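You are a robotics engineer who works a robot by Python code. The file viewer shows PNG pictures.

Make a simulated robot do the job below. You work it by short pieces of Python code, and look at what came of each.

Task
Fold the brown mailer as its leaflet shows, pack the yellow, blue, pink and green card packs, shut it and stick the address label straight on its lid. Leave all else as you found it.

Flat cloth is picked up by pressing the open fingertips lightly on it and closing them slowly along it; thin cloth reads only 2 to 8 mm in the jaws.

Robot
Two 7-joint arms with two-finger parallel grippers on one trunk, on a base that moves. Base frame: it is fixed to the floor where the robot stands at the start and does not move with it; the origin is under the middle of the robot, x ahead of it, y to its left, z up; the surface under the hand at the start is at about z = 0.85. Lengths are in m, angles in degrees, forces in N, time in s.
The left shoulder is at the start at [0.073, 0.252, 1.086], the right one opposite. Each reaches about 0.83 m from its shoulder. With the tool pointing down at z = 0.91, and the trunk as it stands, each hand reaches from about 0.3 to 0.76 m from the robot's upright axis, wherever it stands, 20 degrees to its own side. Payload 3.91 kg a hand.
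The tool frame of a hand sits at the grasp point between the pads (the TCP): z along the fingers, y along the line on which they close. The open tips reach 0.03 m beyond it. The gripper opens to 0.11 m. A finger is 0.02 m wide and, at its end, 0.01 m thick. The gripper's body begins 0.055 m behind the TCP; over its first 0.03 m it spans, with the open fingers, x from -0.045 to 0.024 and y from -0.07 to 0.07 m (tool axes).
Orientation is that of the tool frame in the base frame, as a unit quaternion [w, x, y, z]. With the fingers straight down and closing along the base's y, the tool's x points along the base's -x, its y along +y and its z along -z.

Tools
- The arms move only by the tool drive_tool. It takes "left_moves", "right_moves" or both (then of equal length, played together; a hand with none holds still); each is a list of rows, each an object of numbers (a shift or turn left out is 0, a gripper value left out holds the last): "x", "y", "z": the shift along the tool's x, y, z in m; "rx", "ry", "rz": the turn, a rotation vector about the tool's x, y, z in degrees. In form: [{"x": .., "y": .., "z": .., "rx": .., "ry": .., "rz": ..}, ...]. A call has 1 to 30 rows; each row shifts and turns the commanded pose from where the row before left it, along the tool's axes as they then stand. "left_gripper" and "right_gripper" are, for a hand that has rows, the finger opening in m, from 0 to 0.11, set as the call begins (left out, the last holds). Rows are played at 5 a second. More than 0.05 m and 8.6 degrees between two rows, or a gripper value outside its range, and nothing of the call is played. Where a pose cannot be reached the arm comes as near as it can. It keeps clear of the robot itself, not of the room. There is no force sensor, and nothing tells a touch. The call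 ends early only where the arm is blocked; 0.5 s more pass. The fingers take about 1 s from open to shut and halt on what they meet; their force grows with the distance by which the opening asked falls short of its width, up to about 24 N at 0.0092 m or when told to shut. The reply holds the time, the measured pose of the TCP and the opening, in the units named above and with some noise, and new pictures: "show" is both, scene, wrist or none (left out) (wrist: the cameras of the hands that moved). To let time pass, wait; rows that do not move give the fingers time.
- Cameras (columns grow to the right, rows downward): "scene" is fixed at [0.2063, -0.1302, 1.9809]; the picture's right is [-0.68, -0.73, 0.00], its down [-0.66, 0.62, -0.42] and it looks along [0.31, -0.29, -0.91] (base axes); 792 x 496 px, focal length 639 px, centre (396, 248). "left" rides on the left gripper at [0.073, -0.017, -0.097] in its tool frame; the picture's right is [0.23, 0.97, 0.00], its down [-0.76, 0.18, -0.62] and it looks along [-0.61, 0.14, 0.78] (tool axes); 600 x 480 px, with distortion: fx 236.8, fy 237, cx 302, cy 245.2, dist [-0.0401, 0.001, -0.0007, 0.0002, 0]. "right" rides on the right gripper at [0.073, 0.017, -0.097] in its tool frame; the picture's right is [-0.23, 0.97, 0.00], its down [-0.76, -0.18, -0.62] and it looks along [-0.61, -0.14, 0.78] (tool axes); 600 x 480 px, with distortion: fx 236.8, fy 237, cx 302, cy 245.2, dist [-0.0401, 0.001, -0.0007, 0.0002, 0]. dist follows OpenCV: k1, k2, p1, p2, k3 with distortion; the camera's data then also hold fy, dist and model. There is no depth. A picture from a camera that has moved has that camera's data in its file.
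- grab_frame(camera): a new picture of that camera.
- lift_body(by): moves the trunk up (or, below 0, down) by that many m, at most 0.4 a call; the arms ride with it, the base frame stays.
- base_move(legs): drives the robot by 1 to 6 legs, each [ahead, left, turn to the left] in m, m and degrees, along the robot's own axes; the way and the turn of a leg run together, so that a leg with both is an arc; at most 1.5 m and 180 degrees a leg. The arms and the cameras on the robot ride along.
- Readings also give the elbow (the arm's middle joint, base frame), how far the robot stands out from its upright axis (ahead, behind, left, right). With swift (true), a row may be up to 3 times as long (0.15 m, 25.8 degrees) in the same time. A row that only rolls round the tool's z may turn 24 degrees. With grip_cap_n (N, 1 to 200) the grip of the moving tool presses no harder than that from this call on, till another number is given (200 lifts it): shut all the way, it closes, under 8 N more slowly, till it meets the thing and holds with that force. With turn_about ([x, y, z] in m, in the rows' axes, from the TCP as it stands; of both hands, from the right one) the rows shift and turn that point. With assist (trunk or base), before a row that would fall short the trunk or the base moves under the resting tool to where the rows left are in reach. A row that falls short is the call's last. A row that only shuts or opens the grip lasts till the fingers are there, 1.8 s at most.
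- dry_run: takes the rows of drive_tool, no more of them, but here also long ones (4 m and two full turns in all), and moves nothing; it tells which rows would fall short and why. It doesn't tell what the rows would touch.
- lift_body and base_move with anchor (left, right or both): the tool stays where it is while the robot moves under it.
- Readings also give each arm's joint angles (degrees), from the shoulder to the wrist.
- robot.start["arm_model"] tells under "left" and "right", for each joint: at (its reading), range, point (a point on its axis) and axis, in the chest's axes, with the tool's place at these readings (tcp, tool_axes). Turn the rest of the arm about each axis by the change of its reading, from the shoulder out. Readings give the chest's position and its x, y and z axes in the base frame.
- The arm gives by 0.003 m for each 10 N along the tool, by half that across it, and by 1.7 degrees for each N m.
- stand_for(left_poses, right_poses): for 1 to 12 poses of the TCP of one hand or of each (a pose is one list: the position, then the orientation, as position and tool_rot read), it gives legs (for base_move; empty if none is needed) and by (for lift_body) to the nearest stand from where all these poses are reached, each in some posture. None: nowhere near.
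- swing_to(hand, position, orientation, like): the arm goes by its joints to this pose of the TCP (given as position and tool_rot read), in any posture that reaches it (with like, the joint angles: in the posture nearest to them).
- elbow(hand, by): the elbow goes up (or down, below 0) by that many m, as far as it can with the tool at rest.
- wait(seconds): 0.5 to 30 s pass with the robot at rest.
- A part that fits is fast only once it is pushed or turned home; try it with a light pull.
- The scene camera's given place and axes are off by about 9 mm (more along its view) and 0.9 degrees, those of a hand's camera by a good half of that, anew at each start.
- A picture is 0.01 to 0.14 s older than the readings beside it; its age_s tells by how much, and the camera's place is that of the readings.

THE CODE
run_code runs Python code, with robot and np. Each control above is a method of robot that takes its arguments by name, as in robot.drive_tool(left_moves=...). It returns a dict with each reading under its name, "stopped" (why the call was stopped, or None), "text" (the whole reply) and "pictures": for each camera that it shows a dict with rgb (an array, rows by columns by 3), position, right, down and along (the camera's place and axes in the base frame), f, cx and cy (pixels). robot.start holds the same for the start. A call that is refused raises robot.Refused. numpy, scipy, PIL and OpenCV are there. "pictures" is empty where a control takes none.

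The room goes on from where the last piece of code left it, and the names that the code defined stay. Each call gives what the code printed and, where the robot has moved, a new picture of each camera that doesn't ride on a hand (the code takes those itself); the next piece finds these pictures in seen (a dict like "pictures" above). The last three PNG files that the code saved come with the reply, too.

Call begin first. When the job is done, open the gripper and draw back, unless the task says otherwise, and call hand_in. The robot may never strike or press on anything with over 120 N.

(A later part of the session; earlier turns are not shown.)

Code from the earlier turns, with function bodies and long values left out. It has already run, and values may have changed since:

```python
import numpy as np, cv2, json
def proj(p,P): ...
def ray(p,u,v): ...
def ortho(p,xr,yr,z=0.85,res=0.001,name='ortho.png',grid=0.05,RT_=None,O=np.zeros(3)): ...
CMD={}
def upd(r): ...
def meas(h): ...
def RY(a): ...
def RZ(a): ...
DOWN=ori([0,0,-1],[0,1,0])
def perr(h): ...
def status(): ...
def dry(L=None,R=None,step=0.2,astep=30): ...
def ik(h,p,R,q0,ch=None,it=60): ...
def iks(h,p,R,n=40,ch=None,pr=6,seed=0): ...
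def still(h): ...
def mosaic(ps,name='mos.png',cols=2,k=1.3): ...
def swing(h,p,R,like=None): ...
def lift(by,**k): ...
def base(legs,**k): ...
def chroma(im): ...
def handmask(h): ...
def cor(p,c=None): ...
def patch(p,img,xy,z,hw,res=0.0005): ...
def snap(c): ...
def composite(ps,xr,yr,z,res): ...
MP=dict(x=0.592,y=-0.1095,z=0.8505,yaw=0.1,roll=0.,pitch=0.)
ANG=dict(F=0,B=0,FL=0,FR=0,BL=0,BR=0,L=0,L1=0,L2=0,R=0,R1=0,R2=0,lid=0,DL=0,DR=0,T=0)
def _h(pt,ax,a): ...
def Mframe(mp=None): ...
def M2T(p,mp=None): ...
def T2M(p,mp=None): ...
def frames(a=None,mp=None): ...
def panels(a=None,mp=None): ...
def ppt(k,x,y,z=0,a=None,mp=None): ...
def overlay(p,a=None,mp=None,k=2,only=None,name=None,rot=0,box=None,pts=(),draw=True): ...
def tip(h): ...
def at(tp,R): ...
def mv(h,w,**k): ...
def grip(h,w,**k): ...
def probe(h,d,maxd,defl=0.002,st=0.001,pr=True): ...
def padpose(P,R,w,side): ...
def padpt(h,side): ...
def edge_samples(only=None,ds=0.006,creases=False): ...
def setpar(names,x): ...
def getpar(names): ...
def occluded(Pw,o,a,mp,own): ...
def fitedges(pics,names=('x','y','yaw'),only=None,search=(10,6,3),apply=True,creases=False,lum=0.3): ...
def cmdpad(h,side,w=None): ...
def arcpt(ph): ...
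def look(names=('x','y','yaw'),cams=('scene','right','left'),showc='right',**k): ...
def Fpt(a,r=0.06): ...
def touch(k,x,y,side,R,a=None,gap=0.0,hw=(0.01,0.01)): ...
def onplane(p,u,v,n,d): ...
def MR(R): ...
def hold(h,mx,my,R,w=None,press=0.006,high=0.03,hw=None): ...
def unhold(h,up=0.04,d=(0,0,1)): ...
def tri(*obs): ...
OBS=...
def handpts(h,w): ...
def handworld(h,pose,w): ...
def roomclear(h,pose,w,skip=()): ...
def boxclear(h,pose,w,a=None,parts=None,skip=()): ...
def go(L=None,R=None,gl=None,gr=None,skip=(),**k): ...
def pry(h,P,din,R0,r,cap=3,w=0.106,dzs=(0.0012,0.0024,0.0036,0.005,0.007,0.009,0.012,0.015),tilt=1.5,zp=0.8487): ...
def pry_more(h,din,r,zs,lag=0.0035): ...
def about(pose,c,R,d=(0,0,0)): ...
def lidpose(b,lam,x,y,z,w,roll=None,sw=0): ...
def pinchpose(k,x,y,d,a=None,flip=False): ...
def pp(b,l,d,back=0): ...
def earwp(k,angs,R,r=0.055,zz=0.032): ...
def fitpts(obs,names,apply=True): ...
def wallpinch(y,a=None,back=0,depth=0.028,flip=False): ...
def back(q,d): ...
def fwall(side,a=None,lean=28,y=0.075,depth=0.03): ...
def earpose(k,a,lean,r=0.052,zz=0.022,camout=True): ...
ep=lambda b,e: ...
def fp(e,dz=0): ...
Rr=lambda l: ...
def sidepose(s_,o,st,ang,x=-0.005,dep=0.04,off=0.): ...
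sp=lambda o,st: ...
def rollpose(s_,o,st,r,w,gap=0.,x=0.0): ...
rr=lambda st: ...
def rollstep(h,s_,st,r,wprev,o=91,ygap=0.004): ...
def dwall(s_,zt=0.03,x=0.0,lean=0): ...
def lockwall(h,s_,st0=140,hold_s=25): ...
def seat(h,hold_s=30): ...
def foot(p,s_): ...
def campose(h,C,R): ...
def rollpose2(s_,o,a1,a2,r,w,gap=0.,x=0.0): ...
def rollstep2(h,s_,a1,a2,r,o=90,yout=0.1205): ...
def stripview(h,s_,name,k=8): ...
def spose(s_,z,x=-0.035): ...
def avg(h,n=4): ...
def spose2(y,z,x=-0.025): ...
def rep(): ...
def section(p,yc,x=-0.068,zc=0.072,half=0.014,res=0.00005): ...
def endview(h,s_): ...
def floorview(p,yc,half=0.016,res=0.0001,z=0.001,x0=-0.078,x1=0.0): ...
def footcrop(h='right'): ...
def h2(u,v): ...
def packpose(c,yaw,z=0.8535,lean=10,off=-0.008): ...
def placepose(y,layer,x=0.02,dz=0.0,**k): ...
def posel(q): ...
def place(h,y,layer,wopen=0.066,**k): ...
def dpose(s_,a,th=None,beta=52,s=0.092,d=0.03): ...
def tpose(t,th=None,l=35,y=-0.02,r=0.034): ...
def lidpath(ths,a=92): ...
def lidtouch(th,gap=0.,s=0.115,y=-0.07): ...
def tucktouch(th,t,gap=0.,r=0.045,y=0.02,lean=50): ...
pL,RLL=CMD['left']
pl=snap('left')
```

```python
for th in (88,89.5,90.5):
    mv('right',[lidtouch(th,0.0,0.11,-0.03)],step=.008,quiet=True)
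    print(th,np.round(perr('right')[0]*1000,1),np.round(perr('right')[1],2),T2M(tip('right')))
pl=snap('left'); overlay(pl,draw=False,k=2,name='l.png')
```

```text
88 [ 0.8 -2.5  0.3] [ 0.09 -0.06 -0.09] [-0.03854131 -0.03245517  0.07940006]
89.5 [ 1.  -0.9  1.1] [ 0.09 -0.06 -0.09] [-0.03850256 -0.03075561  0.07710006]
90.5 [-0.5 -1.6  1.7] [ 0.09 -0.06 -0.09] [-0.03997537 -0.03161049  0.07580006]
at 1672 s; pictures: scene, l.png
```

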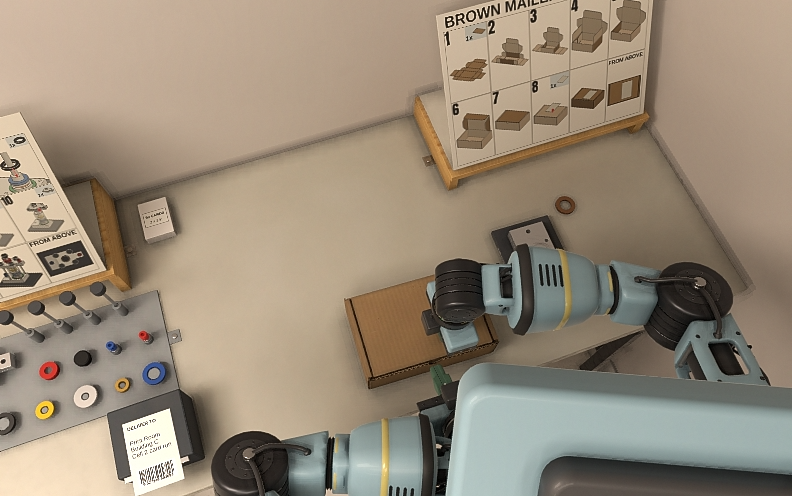

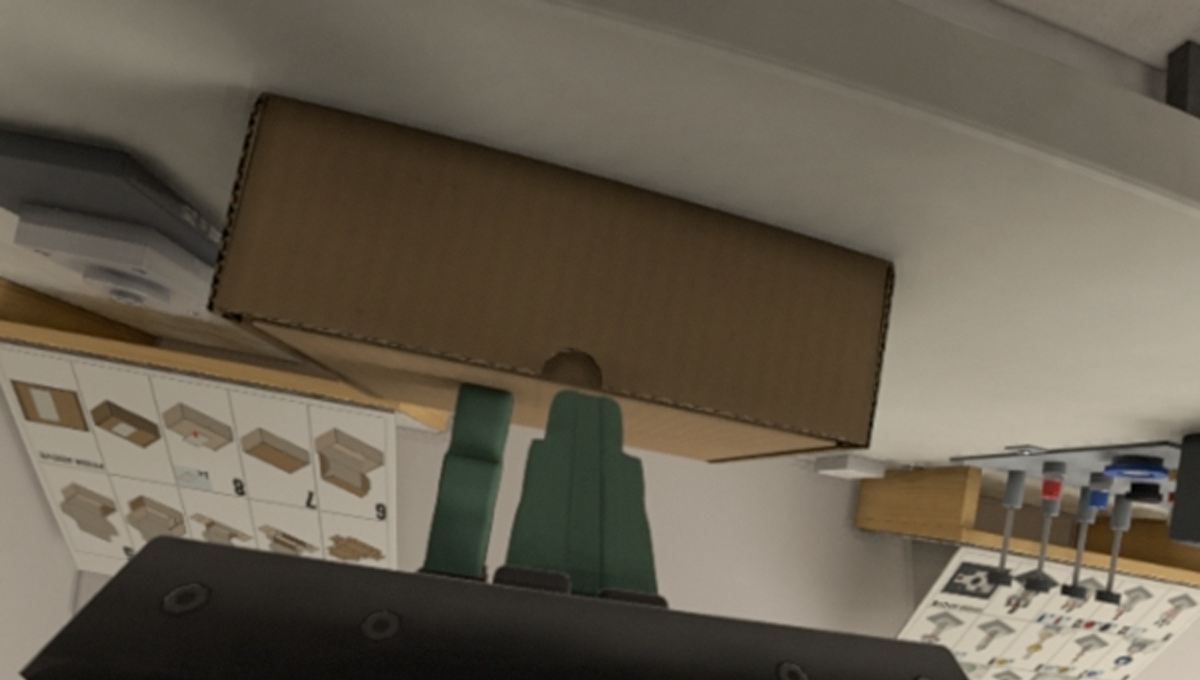

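```python
for th in (91.5,92.3):
    mv('right',[lidtouch(th,0.0,0.11,-0.03)],step=.008,quiet=True)
    print(th,np.round(perr('right')[0]*1000,1),np.round(perr('right')[1],2),T2M(tip('right')))
pl=snap('left'); overlay(pl,draw=False,k=2,name='l.png')
```

```text
91.5 [-0.3 -0.5  0.9] [ 0.09 -0.06 -0.09] [-0.03989001 -0.03044743  0.07320006]
92.3 [-0.2 -1.3  1.7] [ 0.12 -0.22 -0.09] [-0.03962576 -0.03123206  0.0726003 ]
at 1673 s; pictures: scene, l.png
```

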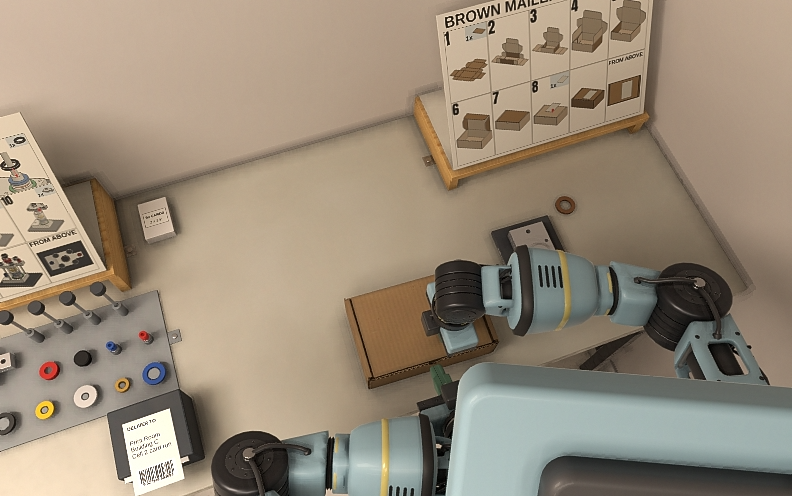

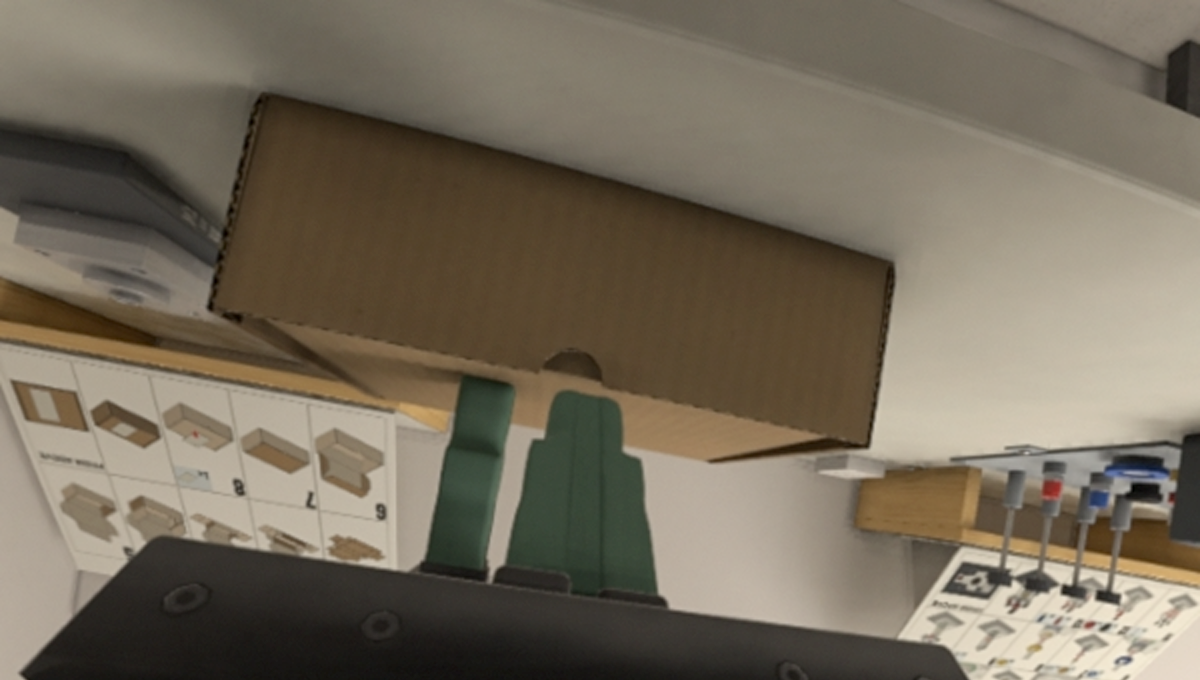

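```python
upd(robot.wait(seconds=15))
print(np.round(perr('right')[0]*1000,1),T2M(tip('right')))
p0,R0=CMD['right']
mv('right',[(p0+np.array([0,0,dz]),R0) for dz in (0.003,0.006,0.01,0.02,0.04)],step=.01)
upd(robot.wait(seconds=3))
pl=snap('left'); overlay(pl,draw=False,k=2,name='l.png')
pr=snap('right'); overlay(pr,draw=False,k=2,name='r.png')
```

```text
[-0.7 -1.2  1.4] [-0.04011801 -0.03114434  0.0723003 ]
left pos [ 0.4328 -0.2107  0.9589] err mm [ 2.6  0.6 -0.6] deg [-0.3  0.2  0.5] w 0.0 q [70.2, 9.2, -102.7, 116.2, 8.8, -102.6, 103.8] elb [0.37 0.09 1.1 ]
right pos [ 0.507  -0.2513  0.9932] err mm [-1.  -3.1  1. ] deg [ 0.2 -0.1 -0.1] w 0.0001 q [81.1, 21.9, -82.4, 94.3, 75.6, -92.3, -16.2] elb [ 0.38 -0.53  1.18]
at 1693 s; pictures: scene, l.png, r.png
```

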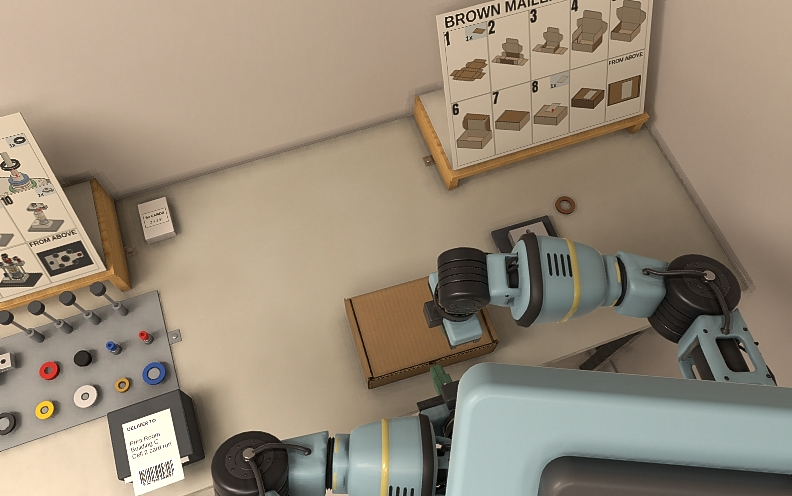

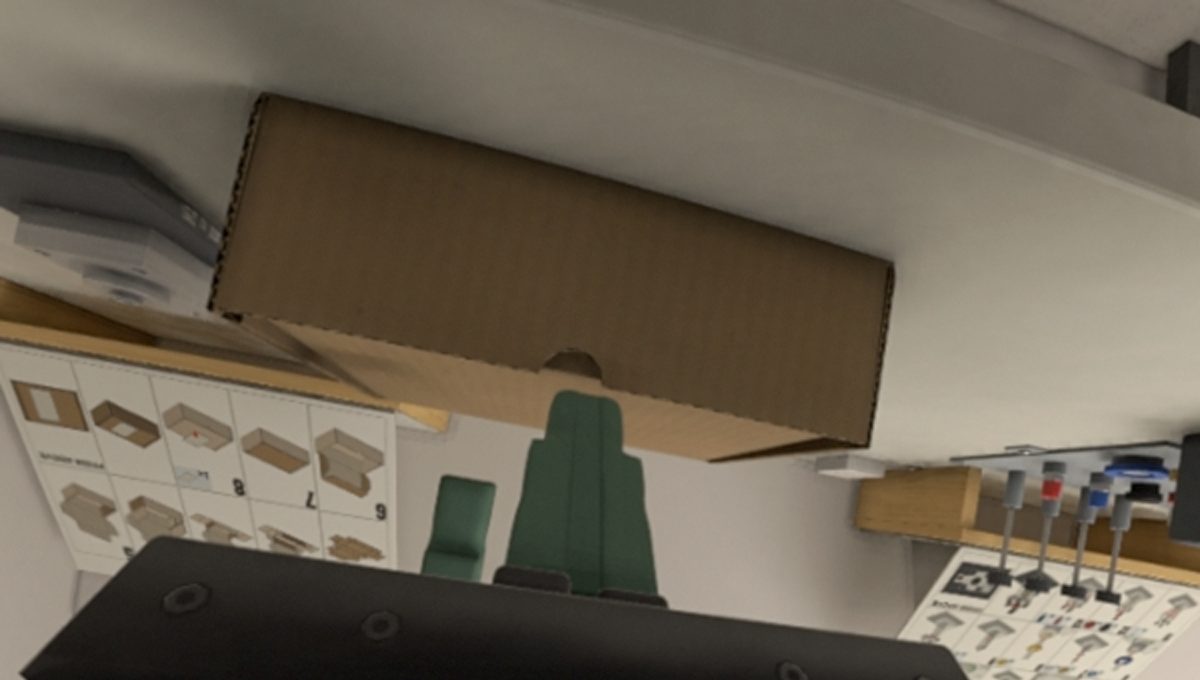

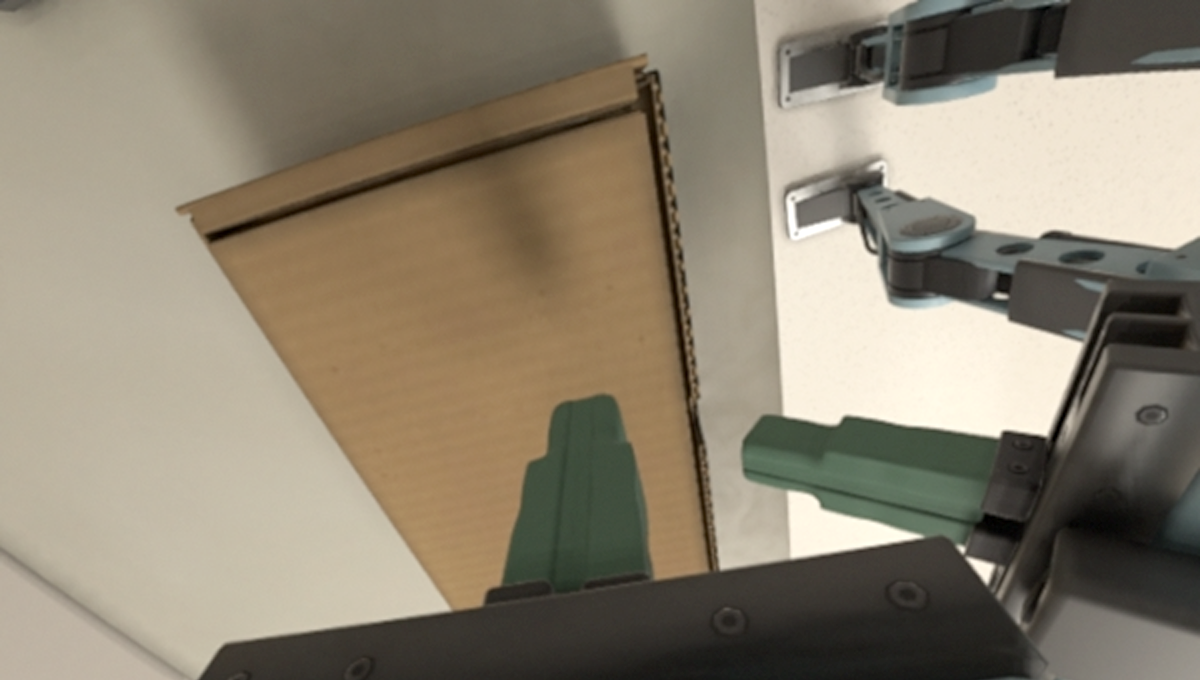

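```python
ANG['lid']=89.5; ANG['T']=90
pL,RLL=CMD['left']; pR,RR=CMD['right']
go(L=(pL+np.array([0,0.0,0.07]),RLL),R=(pR+np.array([0.0,-0.06,0.06]),RR))
go(L=(np.array([0.46,-0.02,1.08]),DOWN),R=(np.array([0.52,-0.40,1.08]),DOWN))
print(OBS)
```

```text
left pos [ 0.4319 -0.2123  1.0274] err mm [ 1.7 -1.  -2.1] deg [-0.2  0.1  0.4] w 0.0 q [74.8, 8.4, -95.3, 121.9, 16.0, -109.2, 100.2] elb [0.38 0.08 1.13]
right pos [ 0.5105 -0.3084  1.0531] err mm [ 2.5 -0.2  0.9] deg [ 0.4 -0.2 -0.1] w 0.0001 q [86.2, 30.9, -79.0, 100.4, 82.1, -96.6, -19.2] elb [ 0.37 -0.58  1.21]
left pos [ 0.4593 -0.0194  1.0768] err mm [-0.7  0.6 -3.2] deg [-0.4 -0.1  0.5] w 0.0 q [83.2, 40.2, -72.4, 114.8, 84.1, -101.7, 72.6] elb [0.34 0.26 1.2 ]
right pos [ 0.5189 -0.4021  1.081 ] err mm [-1.1 -2.1  1. ] deg [0.2 0.  0.1] w 0.0001 q [85.3, 42.8, -72.9, 102.3, 83.6, -100.6, 57.8] elb [ 0.33 -0.64  1.22]
{'backwall': ([1.003, -2, 0], [2, 2, 3]), 'rightwall': ([-1, -2, 0], [2, -0.85, 3]), 'bench': ([0.418, -2, 0.8], [2, 2, 0.8506]), 'plate': ([0.52, -0.55, 0.8], [0.695, -0.42, 0.868]), 'disp': ([0.43, 0.19, 0.8], [0.58, 0.32, 0.93]), 'tray': ([0.58, 0.21, 0.8], [0.8, 0.9, 0.89]), 'screws': ([0.75, 0.25, 0.8], [0.8, 0.6, 0.96]), 'white': ([0.885, 0.15, 0.8], [0.97, 0.215, 0.878]), 'standR0': ([0.808, -0.85, 0.8], [1.01, -0.38, 0.91]), 'standL0': ([0.805, 0.25, 0.8], [1.01, 0.8, 0.91]), 'standR1': ([0.8330000000000001, -0.85, 0.8], [1.01, -0.38, 0.9520000000000001]), 'standL1': ([0.8300000000000001, 0.25, 0.8], [1.01, 0.8, 0.9520000000000001]), 'standR2': ([0.8580000000000001, -0.85, 0.8], [1.01, -0.38, 0.994]), 'standL2': ([0.8550000000000001, 0.25, 0.8], [1.01, 0.8, 0.994]), 'standR3': ([0.883, -0.85, 0.8], [1.01, -0.38, 1.036]), 'standL3': ([0.8800000000000001, 0.25, 0.8], [1.01, 0.8, 1.036]), 'standR4':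 ([0.908, -0.85, 0.8], [1.01, -0.38, 1.078]), 'standL4': ([0.905, 0.25, 0.8], [1.01, 0.8, 1.078]), 'standR5': ([0.933, -0.85, 0.8], [1.01, -0.38, 1.12]), 'standL5': ([0.93, 0.25, 0.8], [1.01, 0.8, 1.12]), 'standR6': ([0.9580000000000001, -0.85, 0.8], [1.01, -0.38, 1.162]), 'standL6': ([0.9550000000000001, 0.25, 0.8], [1.01, 0.8, 1.162]), 'part': ([0.56, -0.535, 0.8], [0.68, -0.44, 0.897]), 'red': ([0.445, 0.622, 0.8], [0.562, 0.76, 0.872])}
at 1696 s; pictures: scene
```

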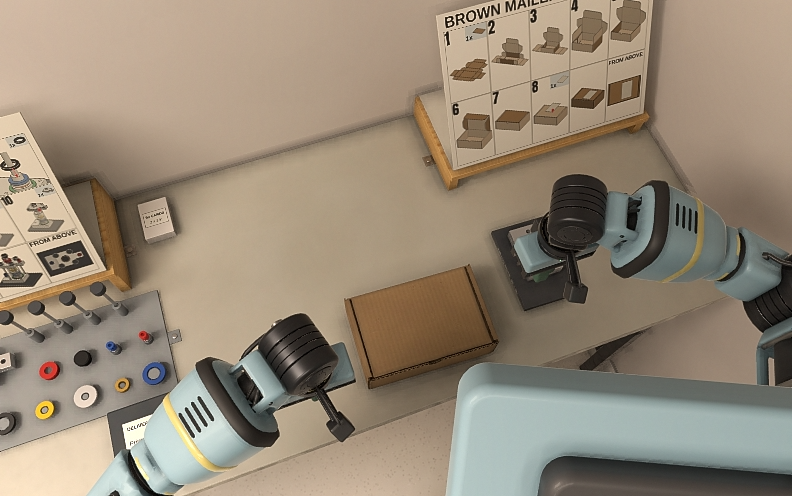

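```python
from PIL import Image
ps=avg('scene',4)
im=Image.fromarray(np.clip(ps['rgb'],0,255).astype(np.uint8)).crop((520,50,660,140)).resize((1120,720),Image.LANCZOS); im.save('s.png')
pr=avg('right',3); overlay(pr,draw=False,k=2,name='r.png')
pl=avg('left',3); overlay(pl,draw=False,k=2,name='l.png')
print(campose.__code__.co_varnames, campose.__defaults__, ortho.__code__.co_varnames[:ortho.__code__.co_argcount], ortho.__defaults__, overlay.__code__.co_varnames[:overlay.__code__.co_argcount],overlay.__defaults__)
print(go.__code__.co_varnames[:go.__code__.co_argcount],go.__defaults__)
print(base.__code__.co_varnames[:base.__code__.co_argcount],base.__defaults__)
```

```text
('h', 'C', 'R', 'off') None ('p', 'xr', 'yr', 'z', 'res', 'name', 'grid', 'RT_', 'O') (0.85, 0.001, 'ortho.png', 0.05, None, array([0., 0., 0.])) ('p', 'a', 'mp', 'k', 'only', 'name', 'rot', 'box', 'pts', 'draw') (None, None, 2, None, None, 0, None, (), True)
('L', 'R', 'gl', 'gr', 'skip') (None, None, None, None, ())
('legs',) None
at 1696 s; pictures: s.png, r.png, l.png
```

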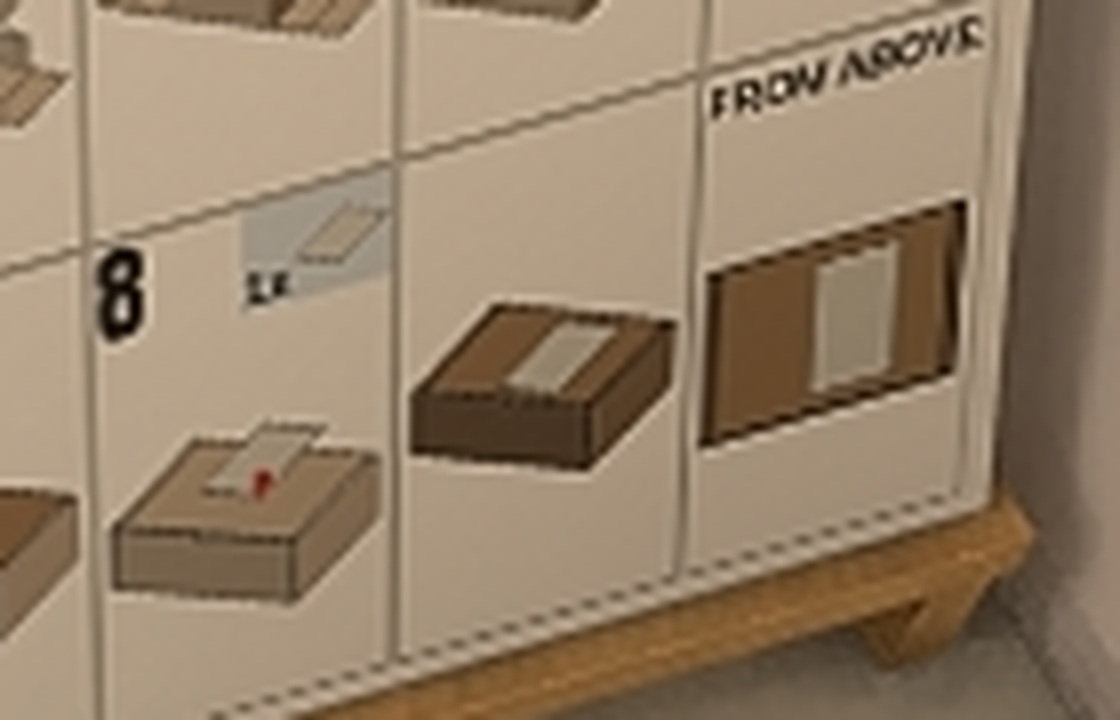

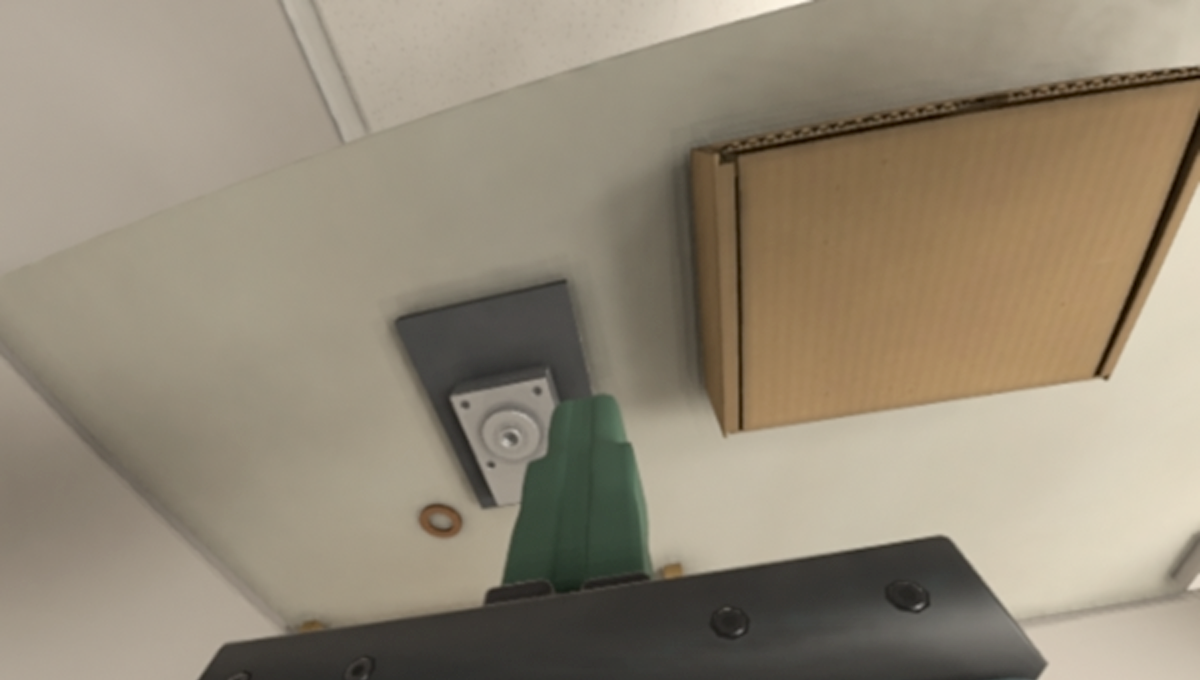

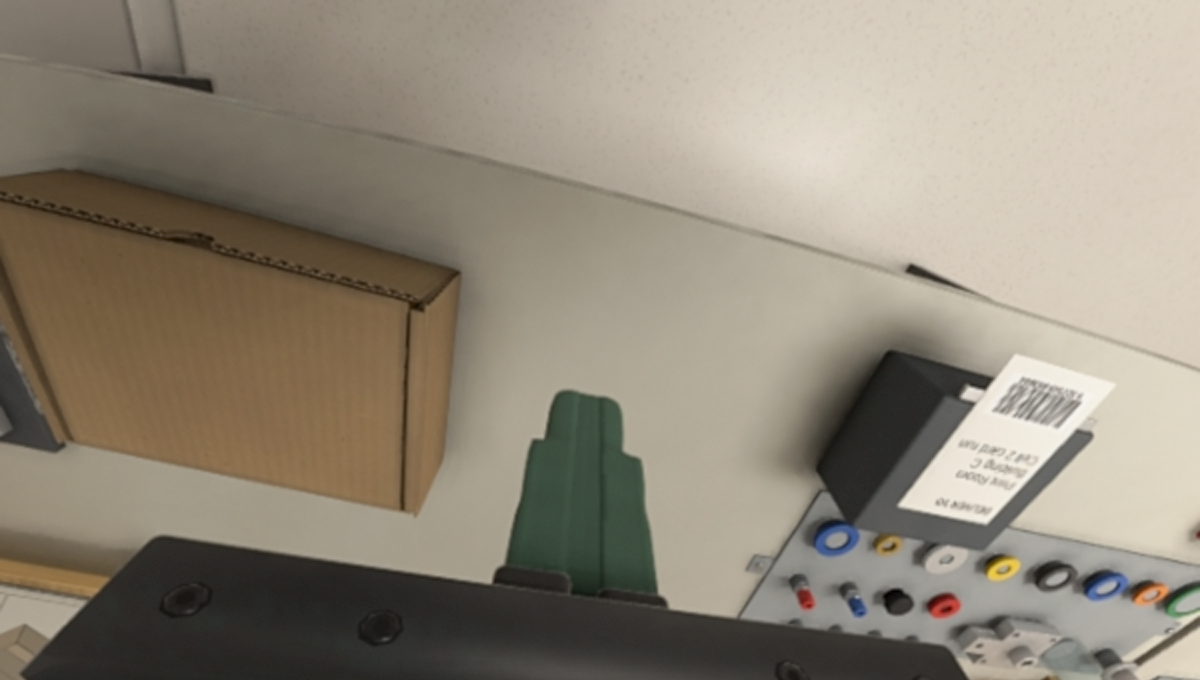

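```python
LV=[pl,ps]
look(['x','y','yaw','lid'],['scene','left','right'],[],only=['F','B','L','R','lid','L1','R1'],search=(8,5,3))
print(MP,ANG)
print(dry(L=(np.array([0.47,0.20,1.03]),DOWN)) if False else '')
go(L=(np.array([0.47,0.17,1.04]),DOWN))
p1=avg('left',3); LV.append(p1); overlay(p1,draw=False,k=2,name='l.png')
```

```text
fit {'x': 0.5517, 'y': -0.2207, 'yaw': -2.7411, 'lid': 89.5} n 182 med 0.58
{'x': 0.5517497749606692, 'y': -0.22067383485157321, 'z': 0.8513, 'yaw': -2.741113857299481, 'roll': 0.0, 'pitch': 0.0} {'F': 88.12488157905054, 'B': 92.5, 'FL': 88.44407984221611, 'FR': 90, 'BL': 90.86342189220952, 'BR': 90, 'L': 89.5, 'L1': 82, 'L2': 98, 'R': 89.5, 'R1': 82, 'R2': 98, 'lid': 89.5, 'DL': 88, 'DR': 88, 'T': 90}

left pos [0.4675 0.173  1.0359] err mm [-2.5  3.  -4.1] deg [-0.3 -0.1  0.5] w 0.0 q [75.8, 66.5, -70.5, 111.3, 82.5, -92.6, 43.4] elb [0.22 0.36 1.21]
right pos [ 0.5191 -0.4022  1.0808] err mm [-0.9 -2.2  0.8] deg [0.2 0.  0.1] w 0.0001 q [85.3, 42.7, -72.9, 102.3, 83.6, -100.5, 57.6] elb [ 0.33 -0.64  1.22]
at 1698 s; pictures: scene, l.png
```

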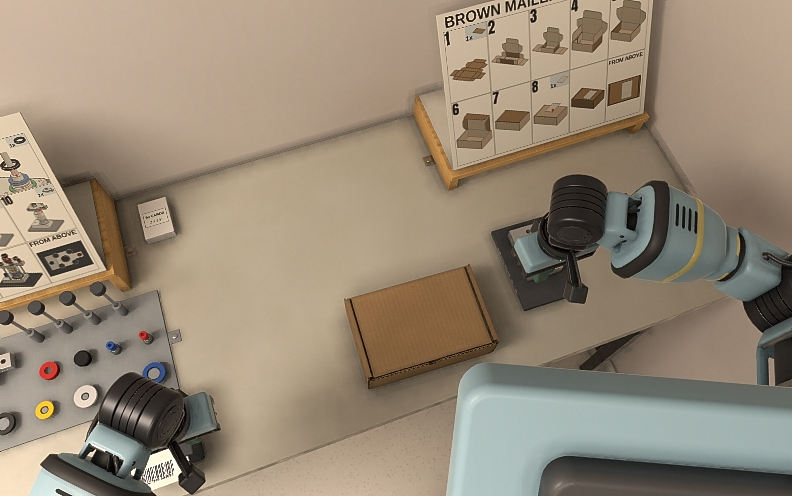

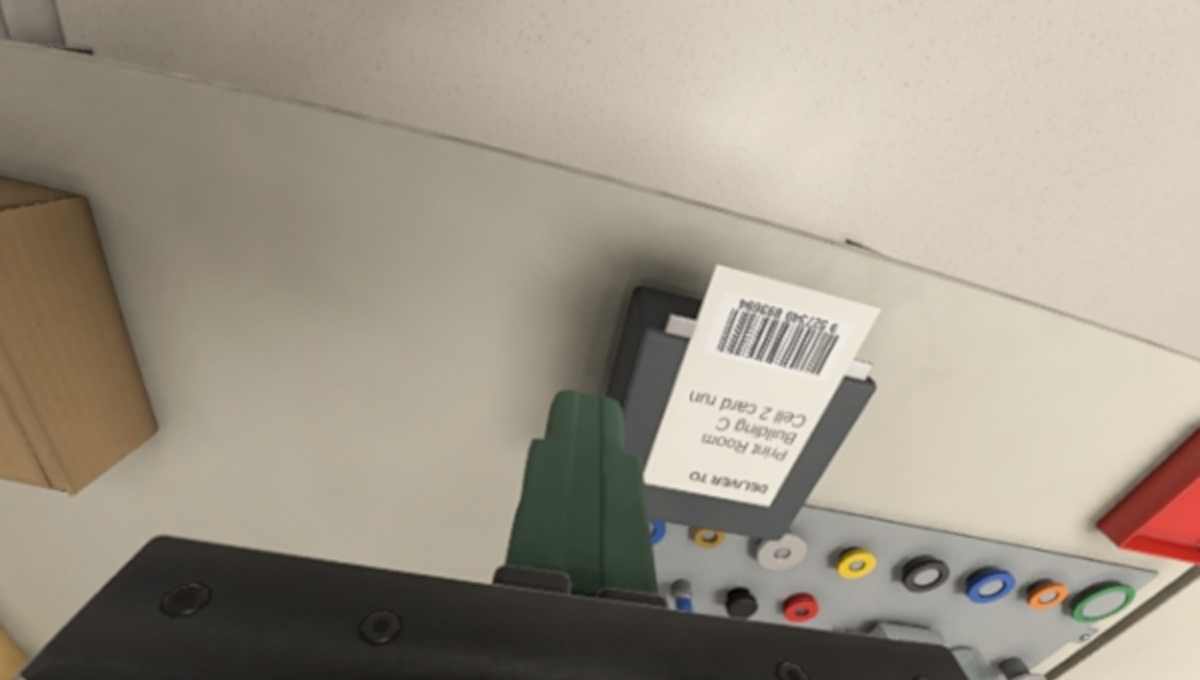

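```python
A=[(1015,354),(1116,383),(988,524),(898,508)]
Bq=[(718,264),(882,308),(771,505),(641,483)]
for a,b in zip(A,Bq):
    print(tri((LV[0],*h2(*a)),(LV[2],*h2(*b))))
print('bar',tri((LV[0],*h2(964,386)),(LV[2],*h2(669,315))), tri((LV[0],*h2(1096,422)),(LV[2],*h2(872,365))))
print('top',tri((LV[0],*h2(947,395)),(LV[2],*h2(648,330))), tri((LV[0],*h2(1094,436)),(LV[2],*h2(877,383))))
print(LV[0].keys())
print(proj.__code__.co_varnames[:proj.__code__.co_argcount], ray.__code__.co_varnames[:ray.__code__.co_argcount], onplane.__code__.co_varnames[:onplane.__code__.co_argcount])
```

```text
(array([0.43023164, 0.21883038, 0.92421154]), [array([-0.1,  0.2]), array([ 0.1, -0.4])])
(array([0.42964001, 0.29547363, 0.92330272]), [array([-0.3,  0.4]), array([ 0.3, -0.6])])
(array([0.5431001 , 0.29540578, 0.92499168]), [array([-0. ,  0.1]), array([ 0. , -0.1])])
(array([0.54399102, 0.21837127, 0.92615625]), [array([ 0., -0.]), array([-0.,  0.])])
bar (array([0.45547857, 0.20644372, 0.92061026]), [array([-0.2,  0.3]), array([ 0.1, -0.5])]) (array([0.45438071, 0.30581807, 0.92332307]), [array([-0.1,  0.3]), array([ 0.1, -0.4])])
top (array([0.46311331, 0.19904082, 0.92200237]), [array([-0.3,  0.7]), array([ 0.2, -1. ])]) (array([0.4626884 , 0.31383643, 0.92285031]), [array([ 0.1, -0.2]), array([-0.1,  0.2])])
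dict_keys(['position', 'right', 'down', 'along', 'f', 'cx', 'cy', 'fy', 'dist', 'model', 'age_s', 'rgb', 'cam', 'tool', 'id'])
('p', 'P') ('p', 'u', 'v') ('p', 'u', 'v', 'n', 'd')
at 1698 s; pictures: none, as the robot has not moved
```

```python
RH1=RY(-90)@RZ(90)@DOWN; RH2=RY(-90)@RZ(-90)@DOWN
print(np.round(RH1,2),np.round(RH2,2))
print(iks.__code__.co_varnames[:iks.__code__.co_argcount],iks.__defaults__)
print(np.array([j['range'] for j in robot.start['arm_model']['left']['joints']]) if 'joints' in robot.start['arm_model']['left'] else robot.start['arm_model']['left'])
b0=np.array([0.072,-0.184,0])
for bx,by in ((-0.05,0.0),(-0.15,0.0),(-0.15,0.1),(-0.05,0.1)):
    for nm,Rr in (('RH1',RH1),('RH2',RH2)):
        print('base',bx,by,nm)
        r=iks('left',np.array([0.415,0.257,0.924])+b0-np.array([bx,by,0]),Rr)
```

```text
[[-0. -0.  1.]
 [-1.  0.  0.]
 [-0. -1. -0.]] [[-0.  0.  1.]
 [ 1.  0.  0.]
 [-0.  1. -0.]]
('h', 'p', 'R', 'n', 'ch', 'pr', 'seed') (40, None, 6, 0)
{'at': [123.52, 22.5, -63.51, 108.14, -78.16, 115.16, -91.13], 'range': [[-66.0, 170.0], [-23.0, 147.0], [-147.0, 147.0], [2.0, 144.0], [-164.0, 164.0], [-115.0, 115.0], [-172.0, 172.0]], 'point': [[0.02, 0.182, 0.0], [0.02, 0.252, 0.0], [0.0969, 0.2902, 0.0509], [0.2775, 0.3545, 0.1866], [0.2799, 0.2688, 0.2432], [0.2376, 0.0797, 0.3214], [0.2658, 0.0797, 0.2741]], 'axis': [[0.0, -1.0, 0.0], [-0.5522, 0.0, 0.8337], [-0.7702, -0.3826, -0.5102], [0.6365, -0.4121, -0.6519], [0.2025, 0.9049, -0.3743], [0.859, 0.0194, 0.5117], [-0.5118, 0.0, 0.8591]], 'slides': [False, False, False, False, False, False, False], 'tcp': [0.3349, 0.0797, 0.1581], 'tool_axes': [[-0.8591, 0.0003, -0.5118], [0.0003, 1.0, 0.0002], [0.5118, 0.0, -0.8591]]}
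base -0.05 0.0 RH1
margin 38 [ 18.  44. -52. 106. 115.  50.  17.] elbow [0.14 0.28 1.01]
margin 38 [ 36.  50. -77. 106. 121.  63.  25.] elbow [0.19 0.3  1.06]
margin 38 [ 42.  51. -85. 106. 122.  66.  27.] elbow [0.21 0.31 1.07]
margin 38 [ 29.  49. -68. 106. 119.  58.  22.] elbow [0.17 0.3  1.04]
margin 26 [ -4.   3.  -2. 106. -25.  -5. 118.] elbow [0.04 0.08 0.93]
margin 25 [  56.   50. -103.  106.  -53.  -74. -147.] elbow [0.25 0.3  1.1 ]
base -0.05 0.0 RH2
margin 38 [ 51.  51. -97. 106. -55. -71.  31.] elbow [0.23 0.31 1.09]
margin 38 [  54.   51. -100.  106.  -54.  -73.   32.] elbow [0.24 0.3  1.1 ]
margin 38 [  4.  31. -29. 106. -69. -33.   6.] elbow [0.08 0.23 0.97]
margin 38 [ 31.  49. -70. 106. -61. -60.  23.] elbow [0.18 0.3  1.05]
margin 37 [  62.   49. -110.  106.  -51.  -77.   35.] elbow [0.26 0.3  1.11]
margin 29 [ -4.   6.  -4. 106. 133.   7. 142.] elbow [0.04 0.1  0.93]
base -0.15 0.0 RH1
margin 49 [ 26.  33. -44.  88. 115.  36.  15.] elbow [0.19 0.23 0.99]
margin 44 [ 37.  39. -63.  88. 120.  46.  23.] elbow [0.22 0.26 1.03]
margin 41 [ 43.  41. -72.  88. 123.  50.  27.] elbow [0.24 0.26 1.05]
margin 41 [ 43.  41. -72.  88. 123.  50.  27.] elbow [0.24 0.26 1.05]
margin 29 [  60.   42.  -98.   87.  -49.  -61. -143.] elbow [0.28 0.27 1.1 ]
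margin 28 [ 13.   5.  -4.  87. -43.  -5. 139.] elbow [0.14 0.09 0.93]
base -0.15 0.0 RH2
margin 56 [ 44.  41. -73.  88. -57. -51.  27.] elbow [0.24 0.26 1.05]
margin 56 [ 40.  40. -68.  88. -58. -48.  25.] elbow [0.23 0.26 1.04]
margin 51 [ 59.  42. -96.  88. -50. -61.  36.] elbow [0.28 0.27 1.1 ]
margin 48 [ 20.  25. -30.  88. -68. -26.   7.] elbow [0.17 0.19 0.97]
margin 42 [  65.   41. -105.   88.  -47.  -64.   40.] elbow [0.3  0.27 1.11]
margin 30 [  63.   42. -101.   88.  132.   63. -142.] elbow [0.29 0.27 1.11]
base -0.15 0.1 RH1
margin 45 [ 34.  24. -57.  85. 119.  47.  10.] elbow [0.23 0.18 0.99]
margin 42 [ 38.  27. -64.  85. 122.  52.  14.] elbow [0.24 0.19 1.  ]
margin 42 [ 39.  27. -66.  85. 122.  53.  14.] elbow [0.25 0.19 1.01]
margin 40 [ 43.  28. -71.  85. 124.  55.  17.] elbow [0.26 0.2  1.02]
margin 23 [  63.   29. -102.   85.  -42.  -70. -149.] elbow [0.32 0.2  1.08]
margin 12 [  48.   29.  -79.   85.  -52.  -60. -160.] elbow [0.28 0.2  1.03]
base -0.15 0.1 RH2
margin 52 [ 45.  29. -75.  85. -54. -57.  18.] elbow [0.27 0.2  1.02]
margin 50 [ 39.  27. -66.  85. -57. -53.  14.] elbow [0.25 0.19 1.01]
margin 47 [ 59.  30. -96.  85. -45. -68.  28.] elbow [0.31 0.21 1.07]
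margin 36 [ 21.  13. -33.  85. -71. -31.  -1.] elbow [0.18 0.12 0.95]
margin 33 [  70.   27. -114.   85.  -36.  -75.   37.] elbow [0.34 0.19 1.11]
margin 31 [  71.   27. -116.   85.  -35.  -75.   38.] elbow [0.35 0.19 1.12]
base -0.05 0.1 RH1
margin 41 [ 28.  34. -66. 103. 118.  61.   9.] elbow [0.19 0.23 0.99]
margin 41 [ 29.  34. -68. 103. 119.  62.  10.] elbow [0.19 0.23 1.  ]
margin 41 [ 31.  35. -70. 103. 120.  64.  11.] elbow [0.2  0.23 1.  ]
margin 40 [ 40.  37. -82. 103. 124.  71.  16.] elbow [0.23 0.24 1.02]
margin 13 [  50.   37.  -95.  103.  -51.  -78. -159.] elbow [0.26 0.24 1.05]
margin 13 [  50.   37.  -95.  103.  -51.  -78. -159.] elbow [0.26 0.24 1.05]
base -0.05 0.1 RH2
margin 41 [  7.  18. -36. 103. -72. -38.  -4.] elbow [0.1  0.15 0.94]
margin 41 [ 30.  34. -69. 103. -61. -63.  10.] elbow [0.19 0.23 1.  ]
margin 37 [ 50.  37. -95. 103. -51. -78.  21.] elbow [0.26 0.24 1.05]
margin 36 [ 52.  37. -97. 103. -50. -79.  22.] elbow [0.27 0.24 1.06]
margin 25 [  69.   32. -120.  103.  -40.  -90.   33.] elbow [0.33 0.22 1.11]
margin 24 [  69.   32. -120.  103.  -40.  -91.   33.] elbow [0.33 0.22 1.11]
at 1698 s; pictures: none, as the robot has not moved
```

```python
go(L=(np.array([0.47,0.10,1.08]),DOWN))
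base([[-0.14,0.18,0]])
status()
```

```text
left pos [0.4699 0.1027 1.0792] err mm [-0.1  2.7 -0.8] deg [-0.3 -0.3  0.3] w 0.0 q [82.1, 57.6, -70.0, 114.0, 85.7, -99.5, 55.0] elb [0.27 0.33 1.22]
right pos [ 0.519  -0.402   1.0809] err mm [-1.  -2.   0.9] deg [0.1 0.  0.1] w 0.0001 q [85.4, 42.7, -72.9, 102.3, 83.6, -100.6, 57.7] elb [ 0.33 -0.64  1.22]
None [-0.073 -0.01   0.   ] -24.3 [-0.093 -0.005  1.263]
left pos [0.3282 0.2813 1.0792] err mm [0. 0. 0.] deg [0. 0. 0.] w 0.0 q [82.1, 57.5, -70.0, 114.0, 85.8, -99.7, 55.0] elb [0.13 0.51 1.22]
right pos [ 0.3754 -0.224   1.0803] err mm [0. 0. 0.] deg [0. 0. 0.] w 0.0001 q [85.4, 42.8, -72.9, 102.3, 83.6, -100.6, 57.7] elb [ 0.19 -0.46  1.22]
at 1702 s; pictures: scene
```

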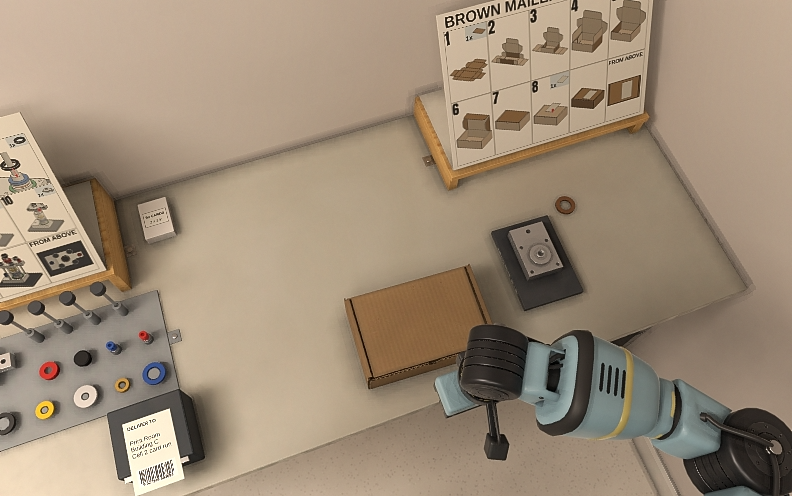

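```python
path=[(np.array([0.36,0.26,1.05]),RY(-30)@RZ(-30)@DOWN),(np.array([0.37,0.26,1.02]),RY(-60)@RZ(-60)@DOWN),(np.array([0.365,0.257,0.98]),RH2)]
try:
    go(L=path,gl=0.04)
except Exception as e:
    print('ERR',e)
pl=avg('left',3); overlay(pl,draw=False,k=2,name='l.png')
```

```text
left pos [0.3644 0.2567 0.9805] err mm [-0.6 -0.3  0.5] deg [ 0.1 -0.2  0.2] w 0.0399 q [56.4, 57.7, -99.8, 120.2, -50.7, -76.2, 24.7] elb [0.08 0.51 1.12]
right pos [ 0.3755 -0.2243  1.0805] err mm [ 0.1 -0.3  0.2] deg [0. 0. 0.] w 0.0001 q [85.4, 42.8, -72.8, 102.4, 83.6, -100.6, 57.7] elb [ 0.19 -0.46  1.22]
at 1706 s; pictures: scene, l.png
```

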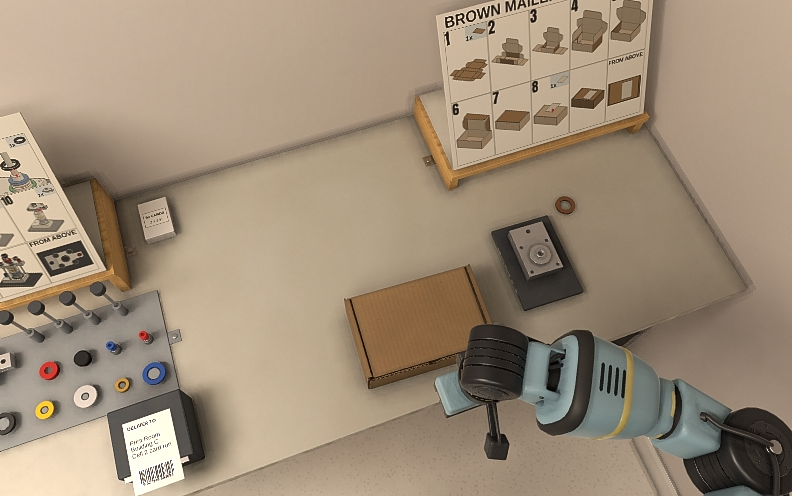

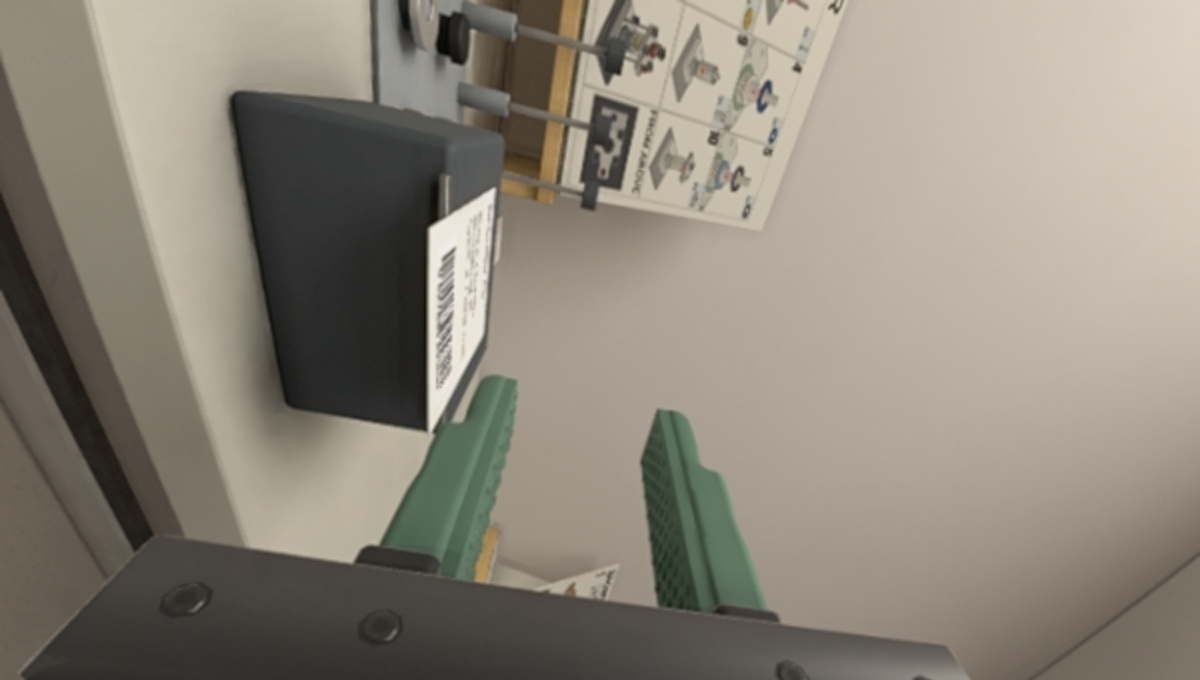

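```python
LV.append(pl)
Cq=[(429,431),(429,229),(496,188),(484,338)]
for a,b,c in zip(A,Bq,Cq):
    print(tri((LV[0],*h2(*a)),(LV[2],*h2(*b)),(pl,*h2(*c))))
go(L=(np.array([0.375,0.257,0.9245]),RH2),fix=True)
pl=avg('left',3); overlay(pl,draw=False,k=2,name='l.png'); LV.append(pl)
```

```text
(array([0.43035047, 0.21876804, 0.92495912]), [array([0.2, 0.6]), array([ 0.2, -0. ]), array([-0.7,  0.7])])
(array([0.42919093, 0.29309799, 0.92556077]), [array([0.1, 0.5]), array([-0.6, -1. ]), array([ 0.3, -0.8])])
(array([0.54212096, 0.2939882 , 0.92652142]), [array([0.3, 0.2]), array([-0.4, -0.1]), array([-0.1, -0.1])])
(array([0.54288309, 0.21711206, 0.92718086]), [array([ 0.1, -0.3]), array([-0.8, -0.4]), array([ 0.6, -0.8])])
left pos [0.374  0.2539 0.926 ] err mm [-1.  -3.1  1.5] deg [-0.  -0.2  0.3] w 0.0399 q [51.9, 52.3, -99.9, 109.0, -55.2, -75.1, 31.0] elb [0.09 0.49 1.09]
right pos [ 0.3754 -0.2242  1.0803] err mm [ 0.1 -0.2  0. ] deg [0. 0. 0.] w 0.0001 q [85.4, 42.8, -72.8, 102.4, 83.6, -100.6, 57.7] elb [ 0.19 -0.46  1.22]
at 1707 s; pictures: scene, l.png
```

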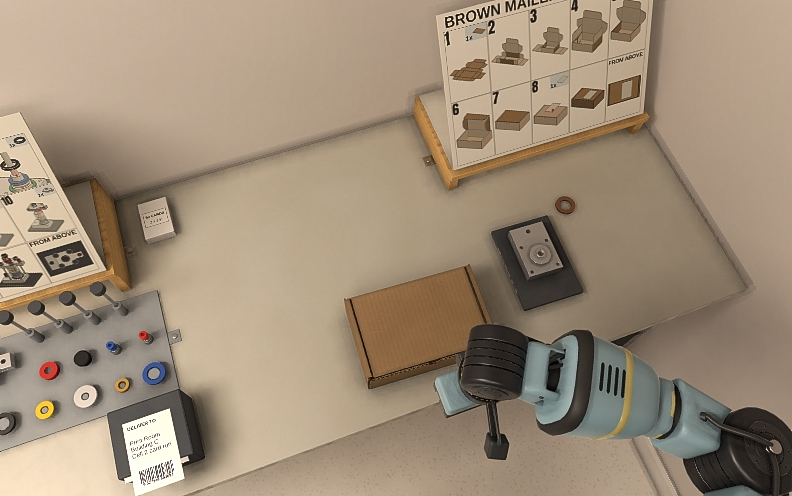

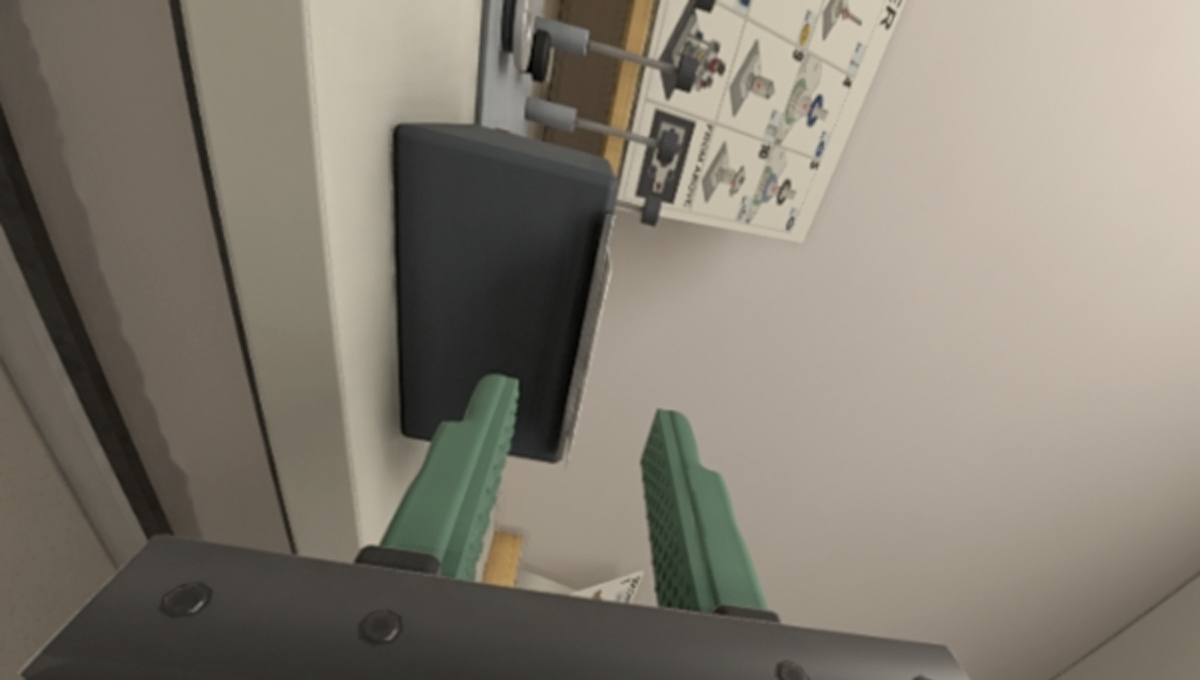

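```python
for uv in ((611,271),(569,463)):
    print(onplane(pl,*h2(*uv),np.array([1.,0,0]),0.430))
p,R=meas('left')[:2]
pts=[p+R@np.array([sx*0.008,sy*0.02,0.03]) for sx in (-1,1) for sy in (-1,1)]
import cv2
def mark(p,pts,k=4,box=None,name='m.png',lines=()):
    im=np.clip(p['rgb'],0,255).astype(np.uint8)
    im=cv2.resize(im,None,fx=k,fy=k,interpolation=cv2.INTER_CUBIC)
    for P in pts:
        uv=np.array(proj(p,np.array(P))).ravel()[:2]
        cv2.circle(im,(int(round((uv[0]+.5)*k-.5)),int(round((uv[1]+.5)*k-.5))),2,(255,0,0),-1)
    for L in lines:
        L=np.array(L)
        for a,b in zip(L,np.roll(L,-1,0)):
            for t in np.linspace(0,1,25):
                uv=np.array(proj(p,a*(1-t)+b*t)).ravel()[:2]
                cv2.circle(im,(int(round((uv[0]+.5)*k-.5)),int(round((uv[1]+.5)*k-.5))),1,(0,255,255),-1)
    if box: im=im[box[1]*k:box[3]*k,box[0]*k:box[2]*k]
    Image.fromarray(im).save(name)
mark(pl,pts+[(0.430,0.2935,0.925),(0.430,0.218,0.925)],k=5,box=(200,90,400,260))
```

```text
[0.43       0.29095182 0.92586056]
[0.43       0.21958282 0.92610862]
Traceback (most recent call last):
  File "code199", line 20, in <module>
    mark(pl,pts+[(0.430,0.2935,0.925),(0.430,0.218,0.925)],k=5,box=(200,90,400,260))
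    ~~~~^^^^^^^^^^^^^^^^^^^^^^^^^^^^^^^^^^^^^^^^^^^^^^^^^^^^^^^^^^^^^^^^^^^^^^^^^^^^
  File "code199", line 11, in mark
    cv2.circle(im,(int(round((uv[0]+.5)*k-.5)),int(round((uv[1]+.5)*k-.5))),2,(255,0,0),-1)
                       ~~~~~^^^^^^^^^^^^^^^^^
ValueError: cannot convert float NaN to integer
at 1707 s; pictures: none, as the robot has not moved
```

```python
print(meas('left'))
print([proj(pl,np.array(P)) for P in pts], proj(pl,np.array([0.43,0.29,0.925])))
```

```text
(array([0.37397879, 0.25385806, 0.926     ]), array([[-4.86467954e-03, -3.14368287e-03,  9.99983226e-01],
       [ 9.99988102e-01,  3.46819749e-04,  4.86579357e-03],
       [-3.62110444e-04,  9.99994998e-01,  3.14195830e-03]]))
[array([nan, nan]), array([nan, nan]), array([nan, nan]), array([nan, nan])] [nan nan]
at 1707 s; pictures: none, as the robot has not moved
```

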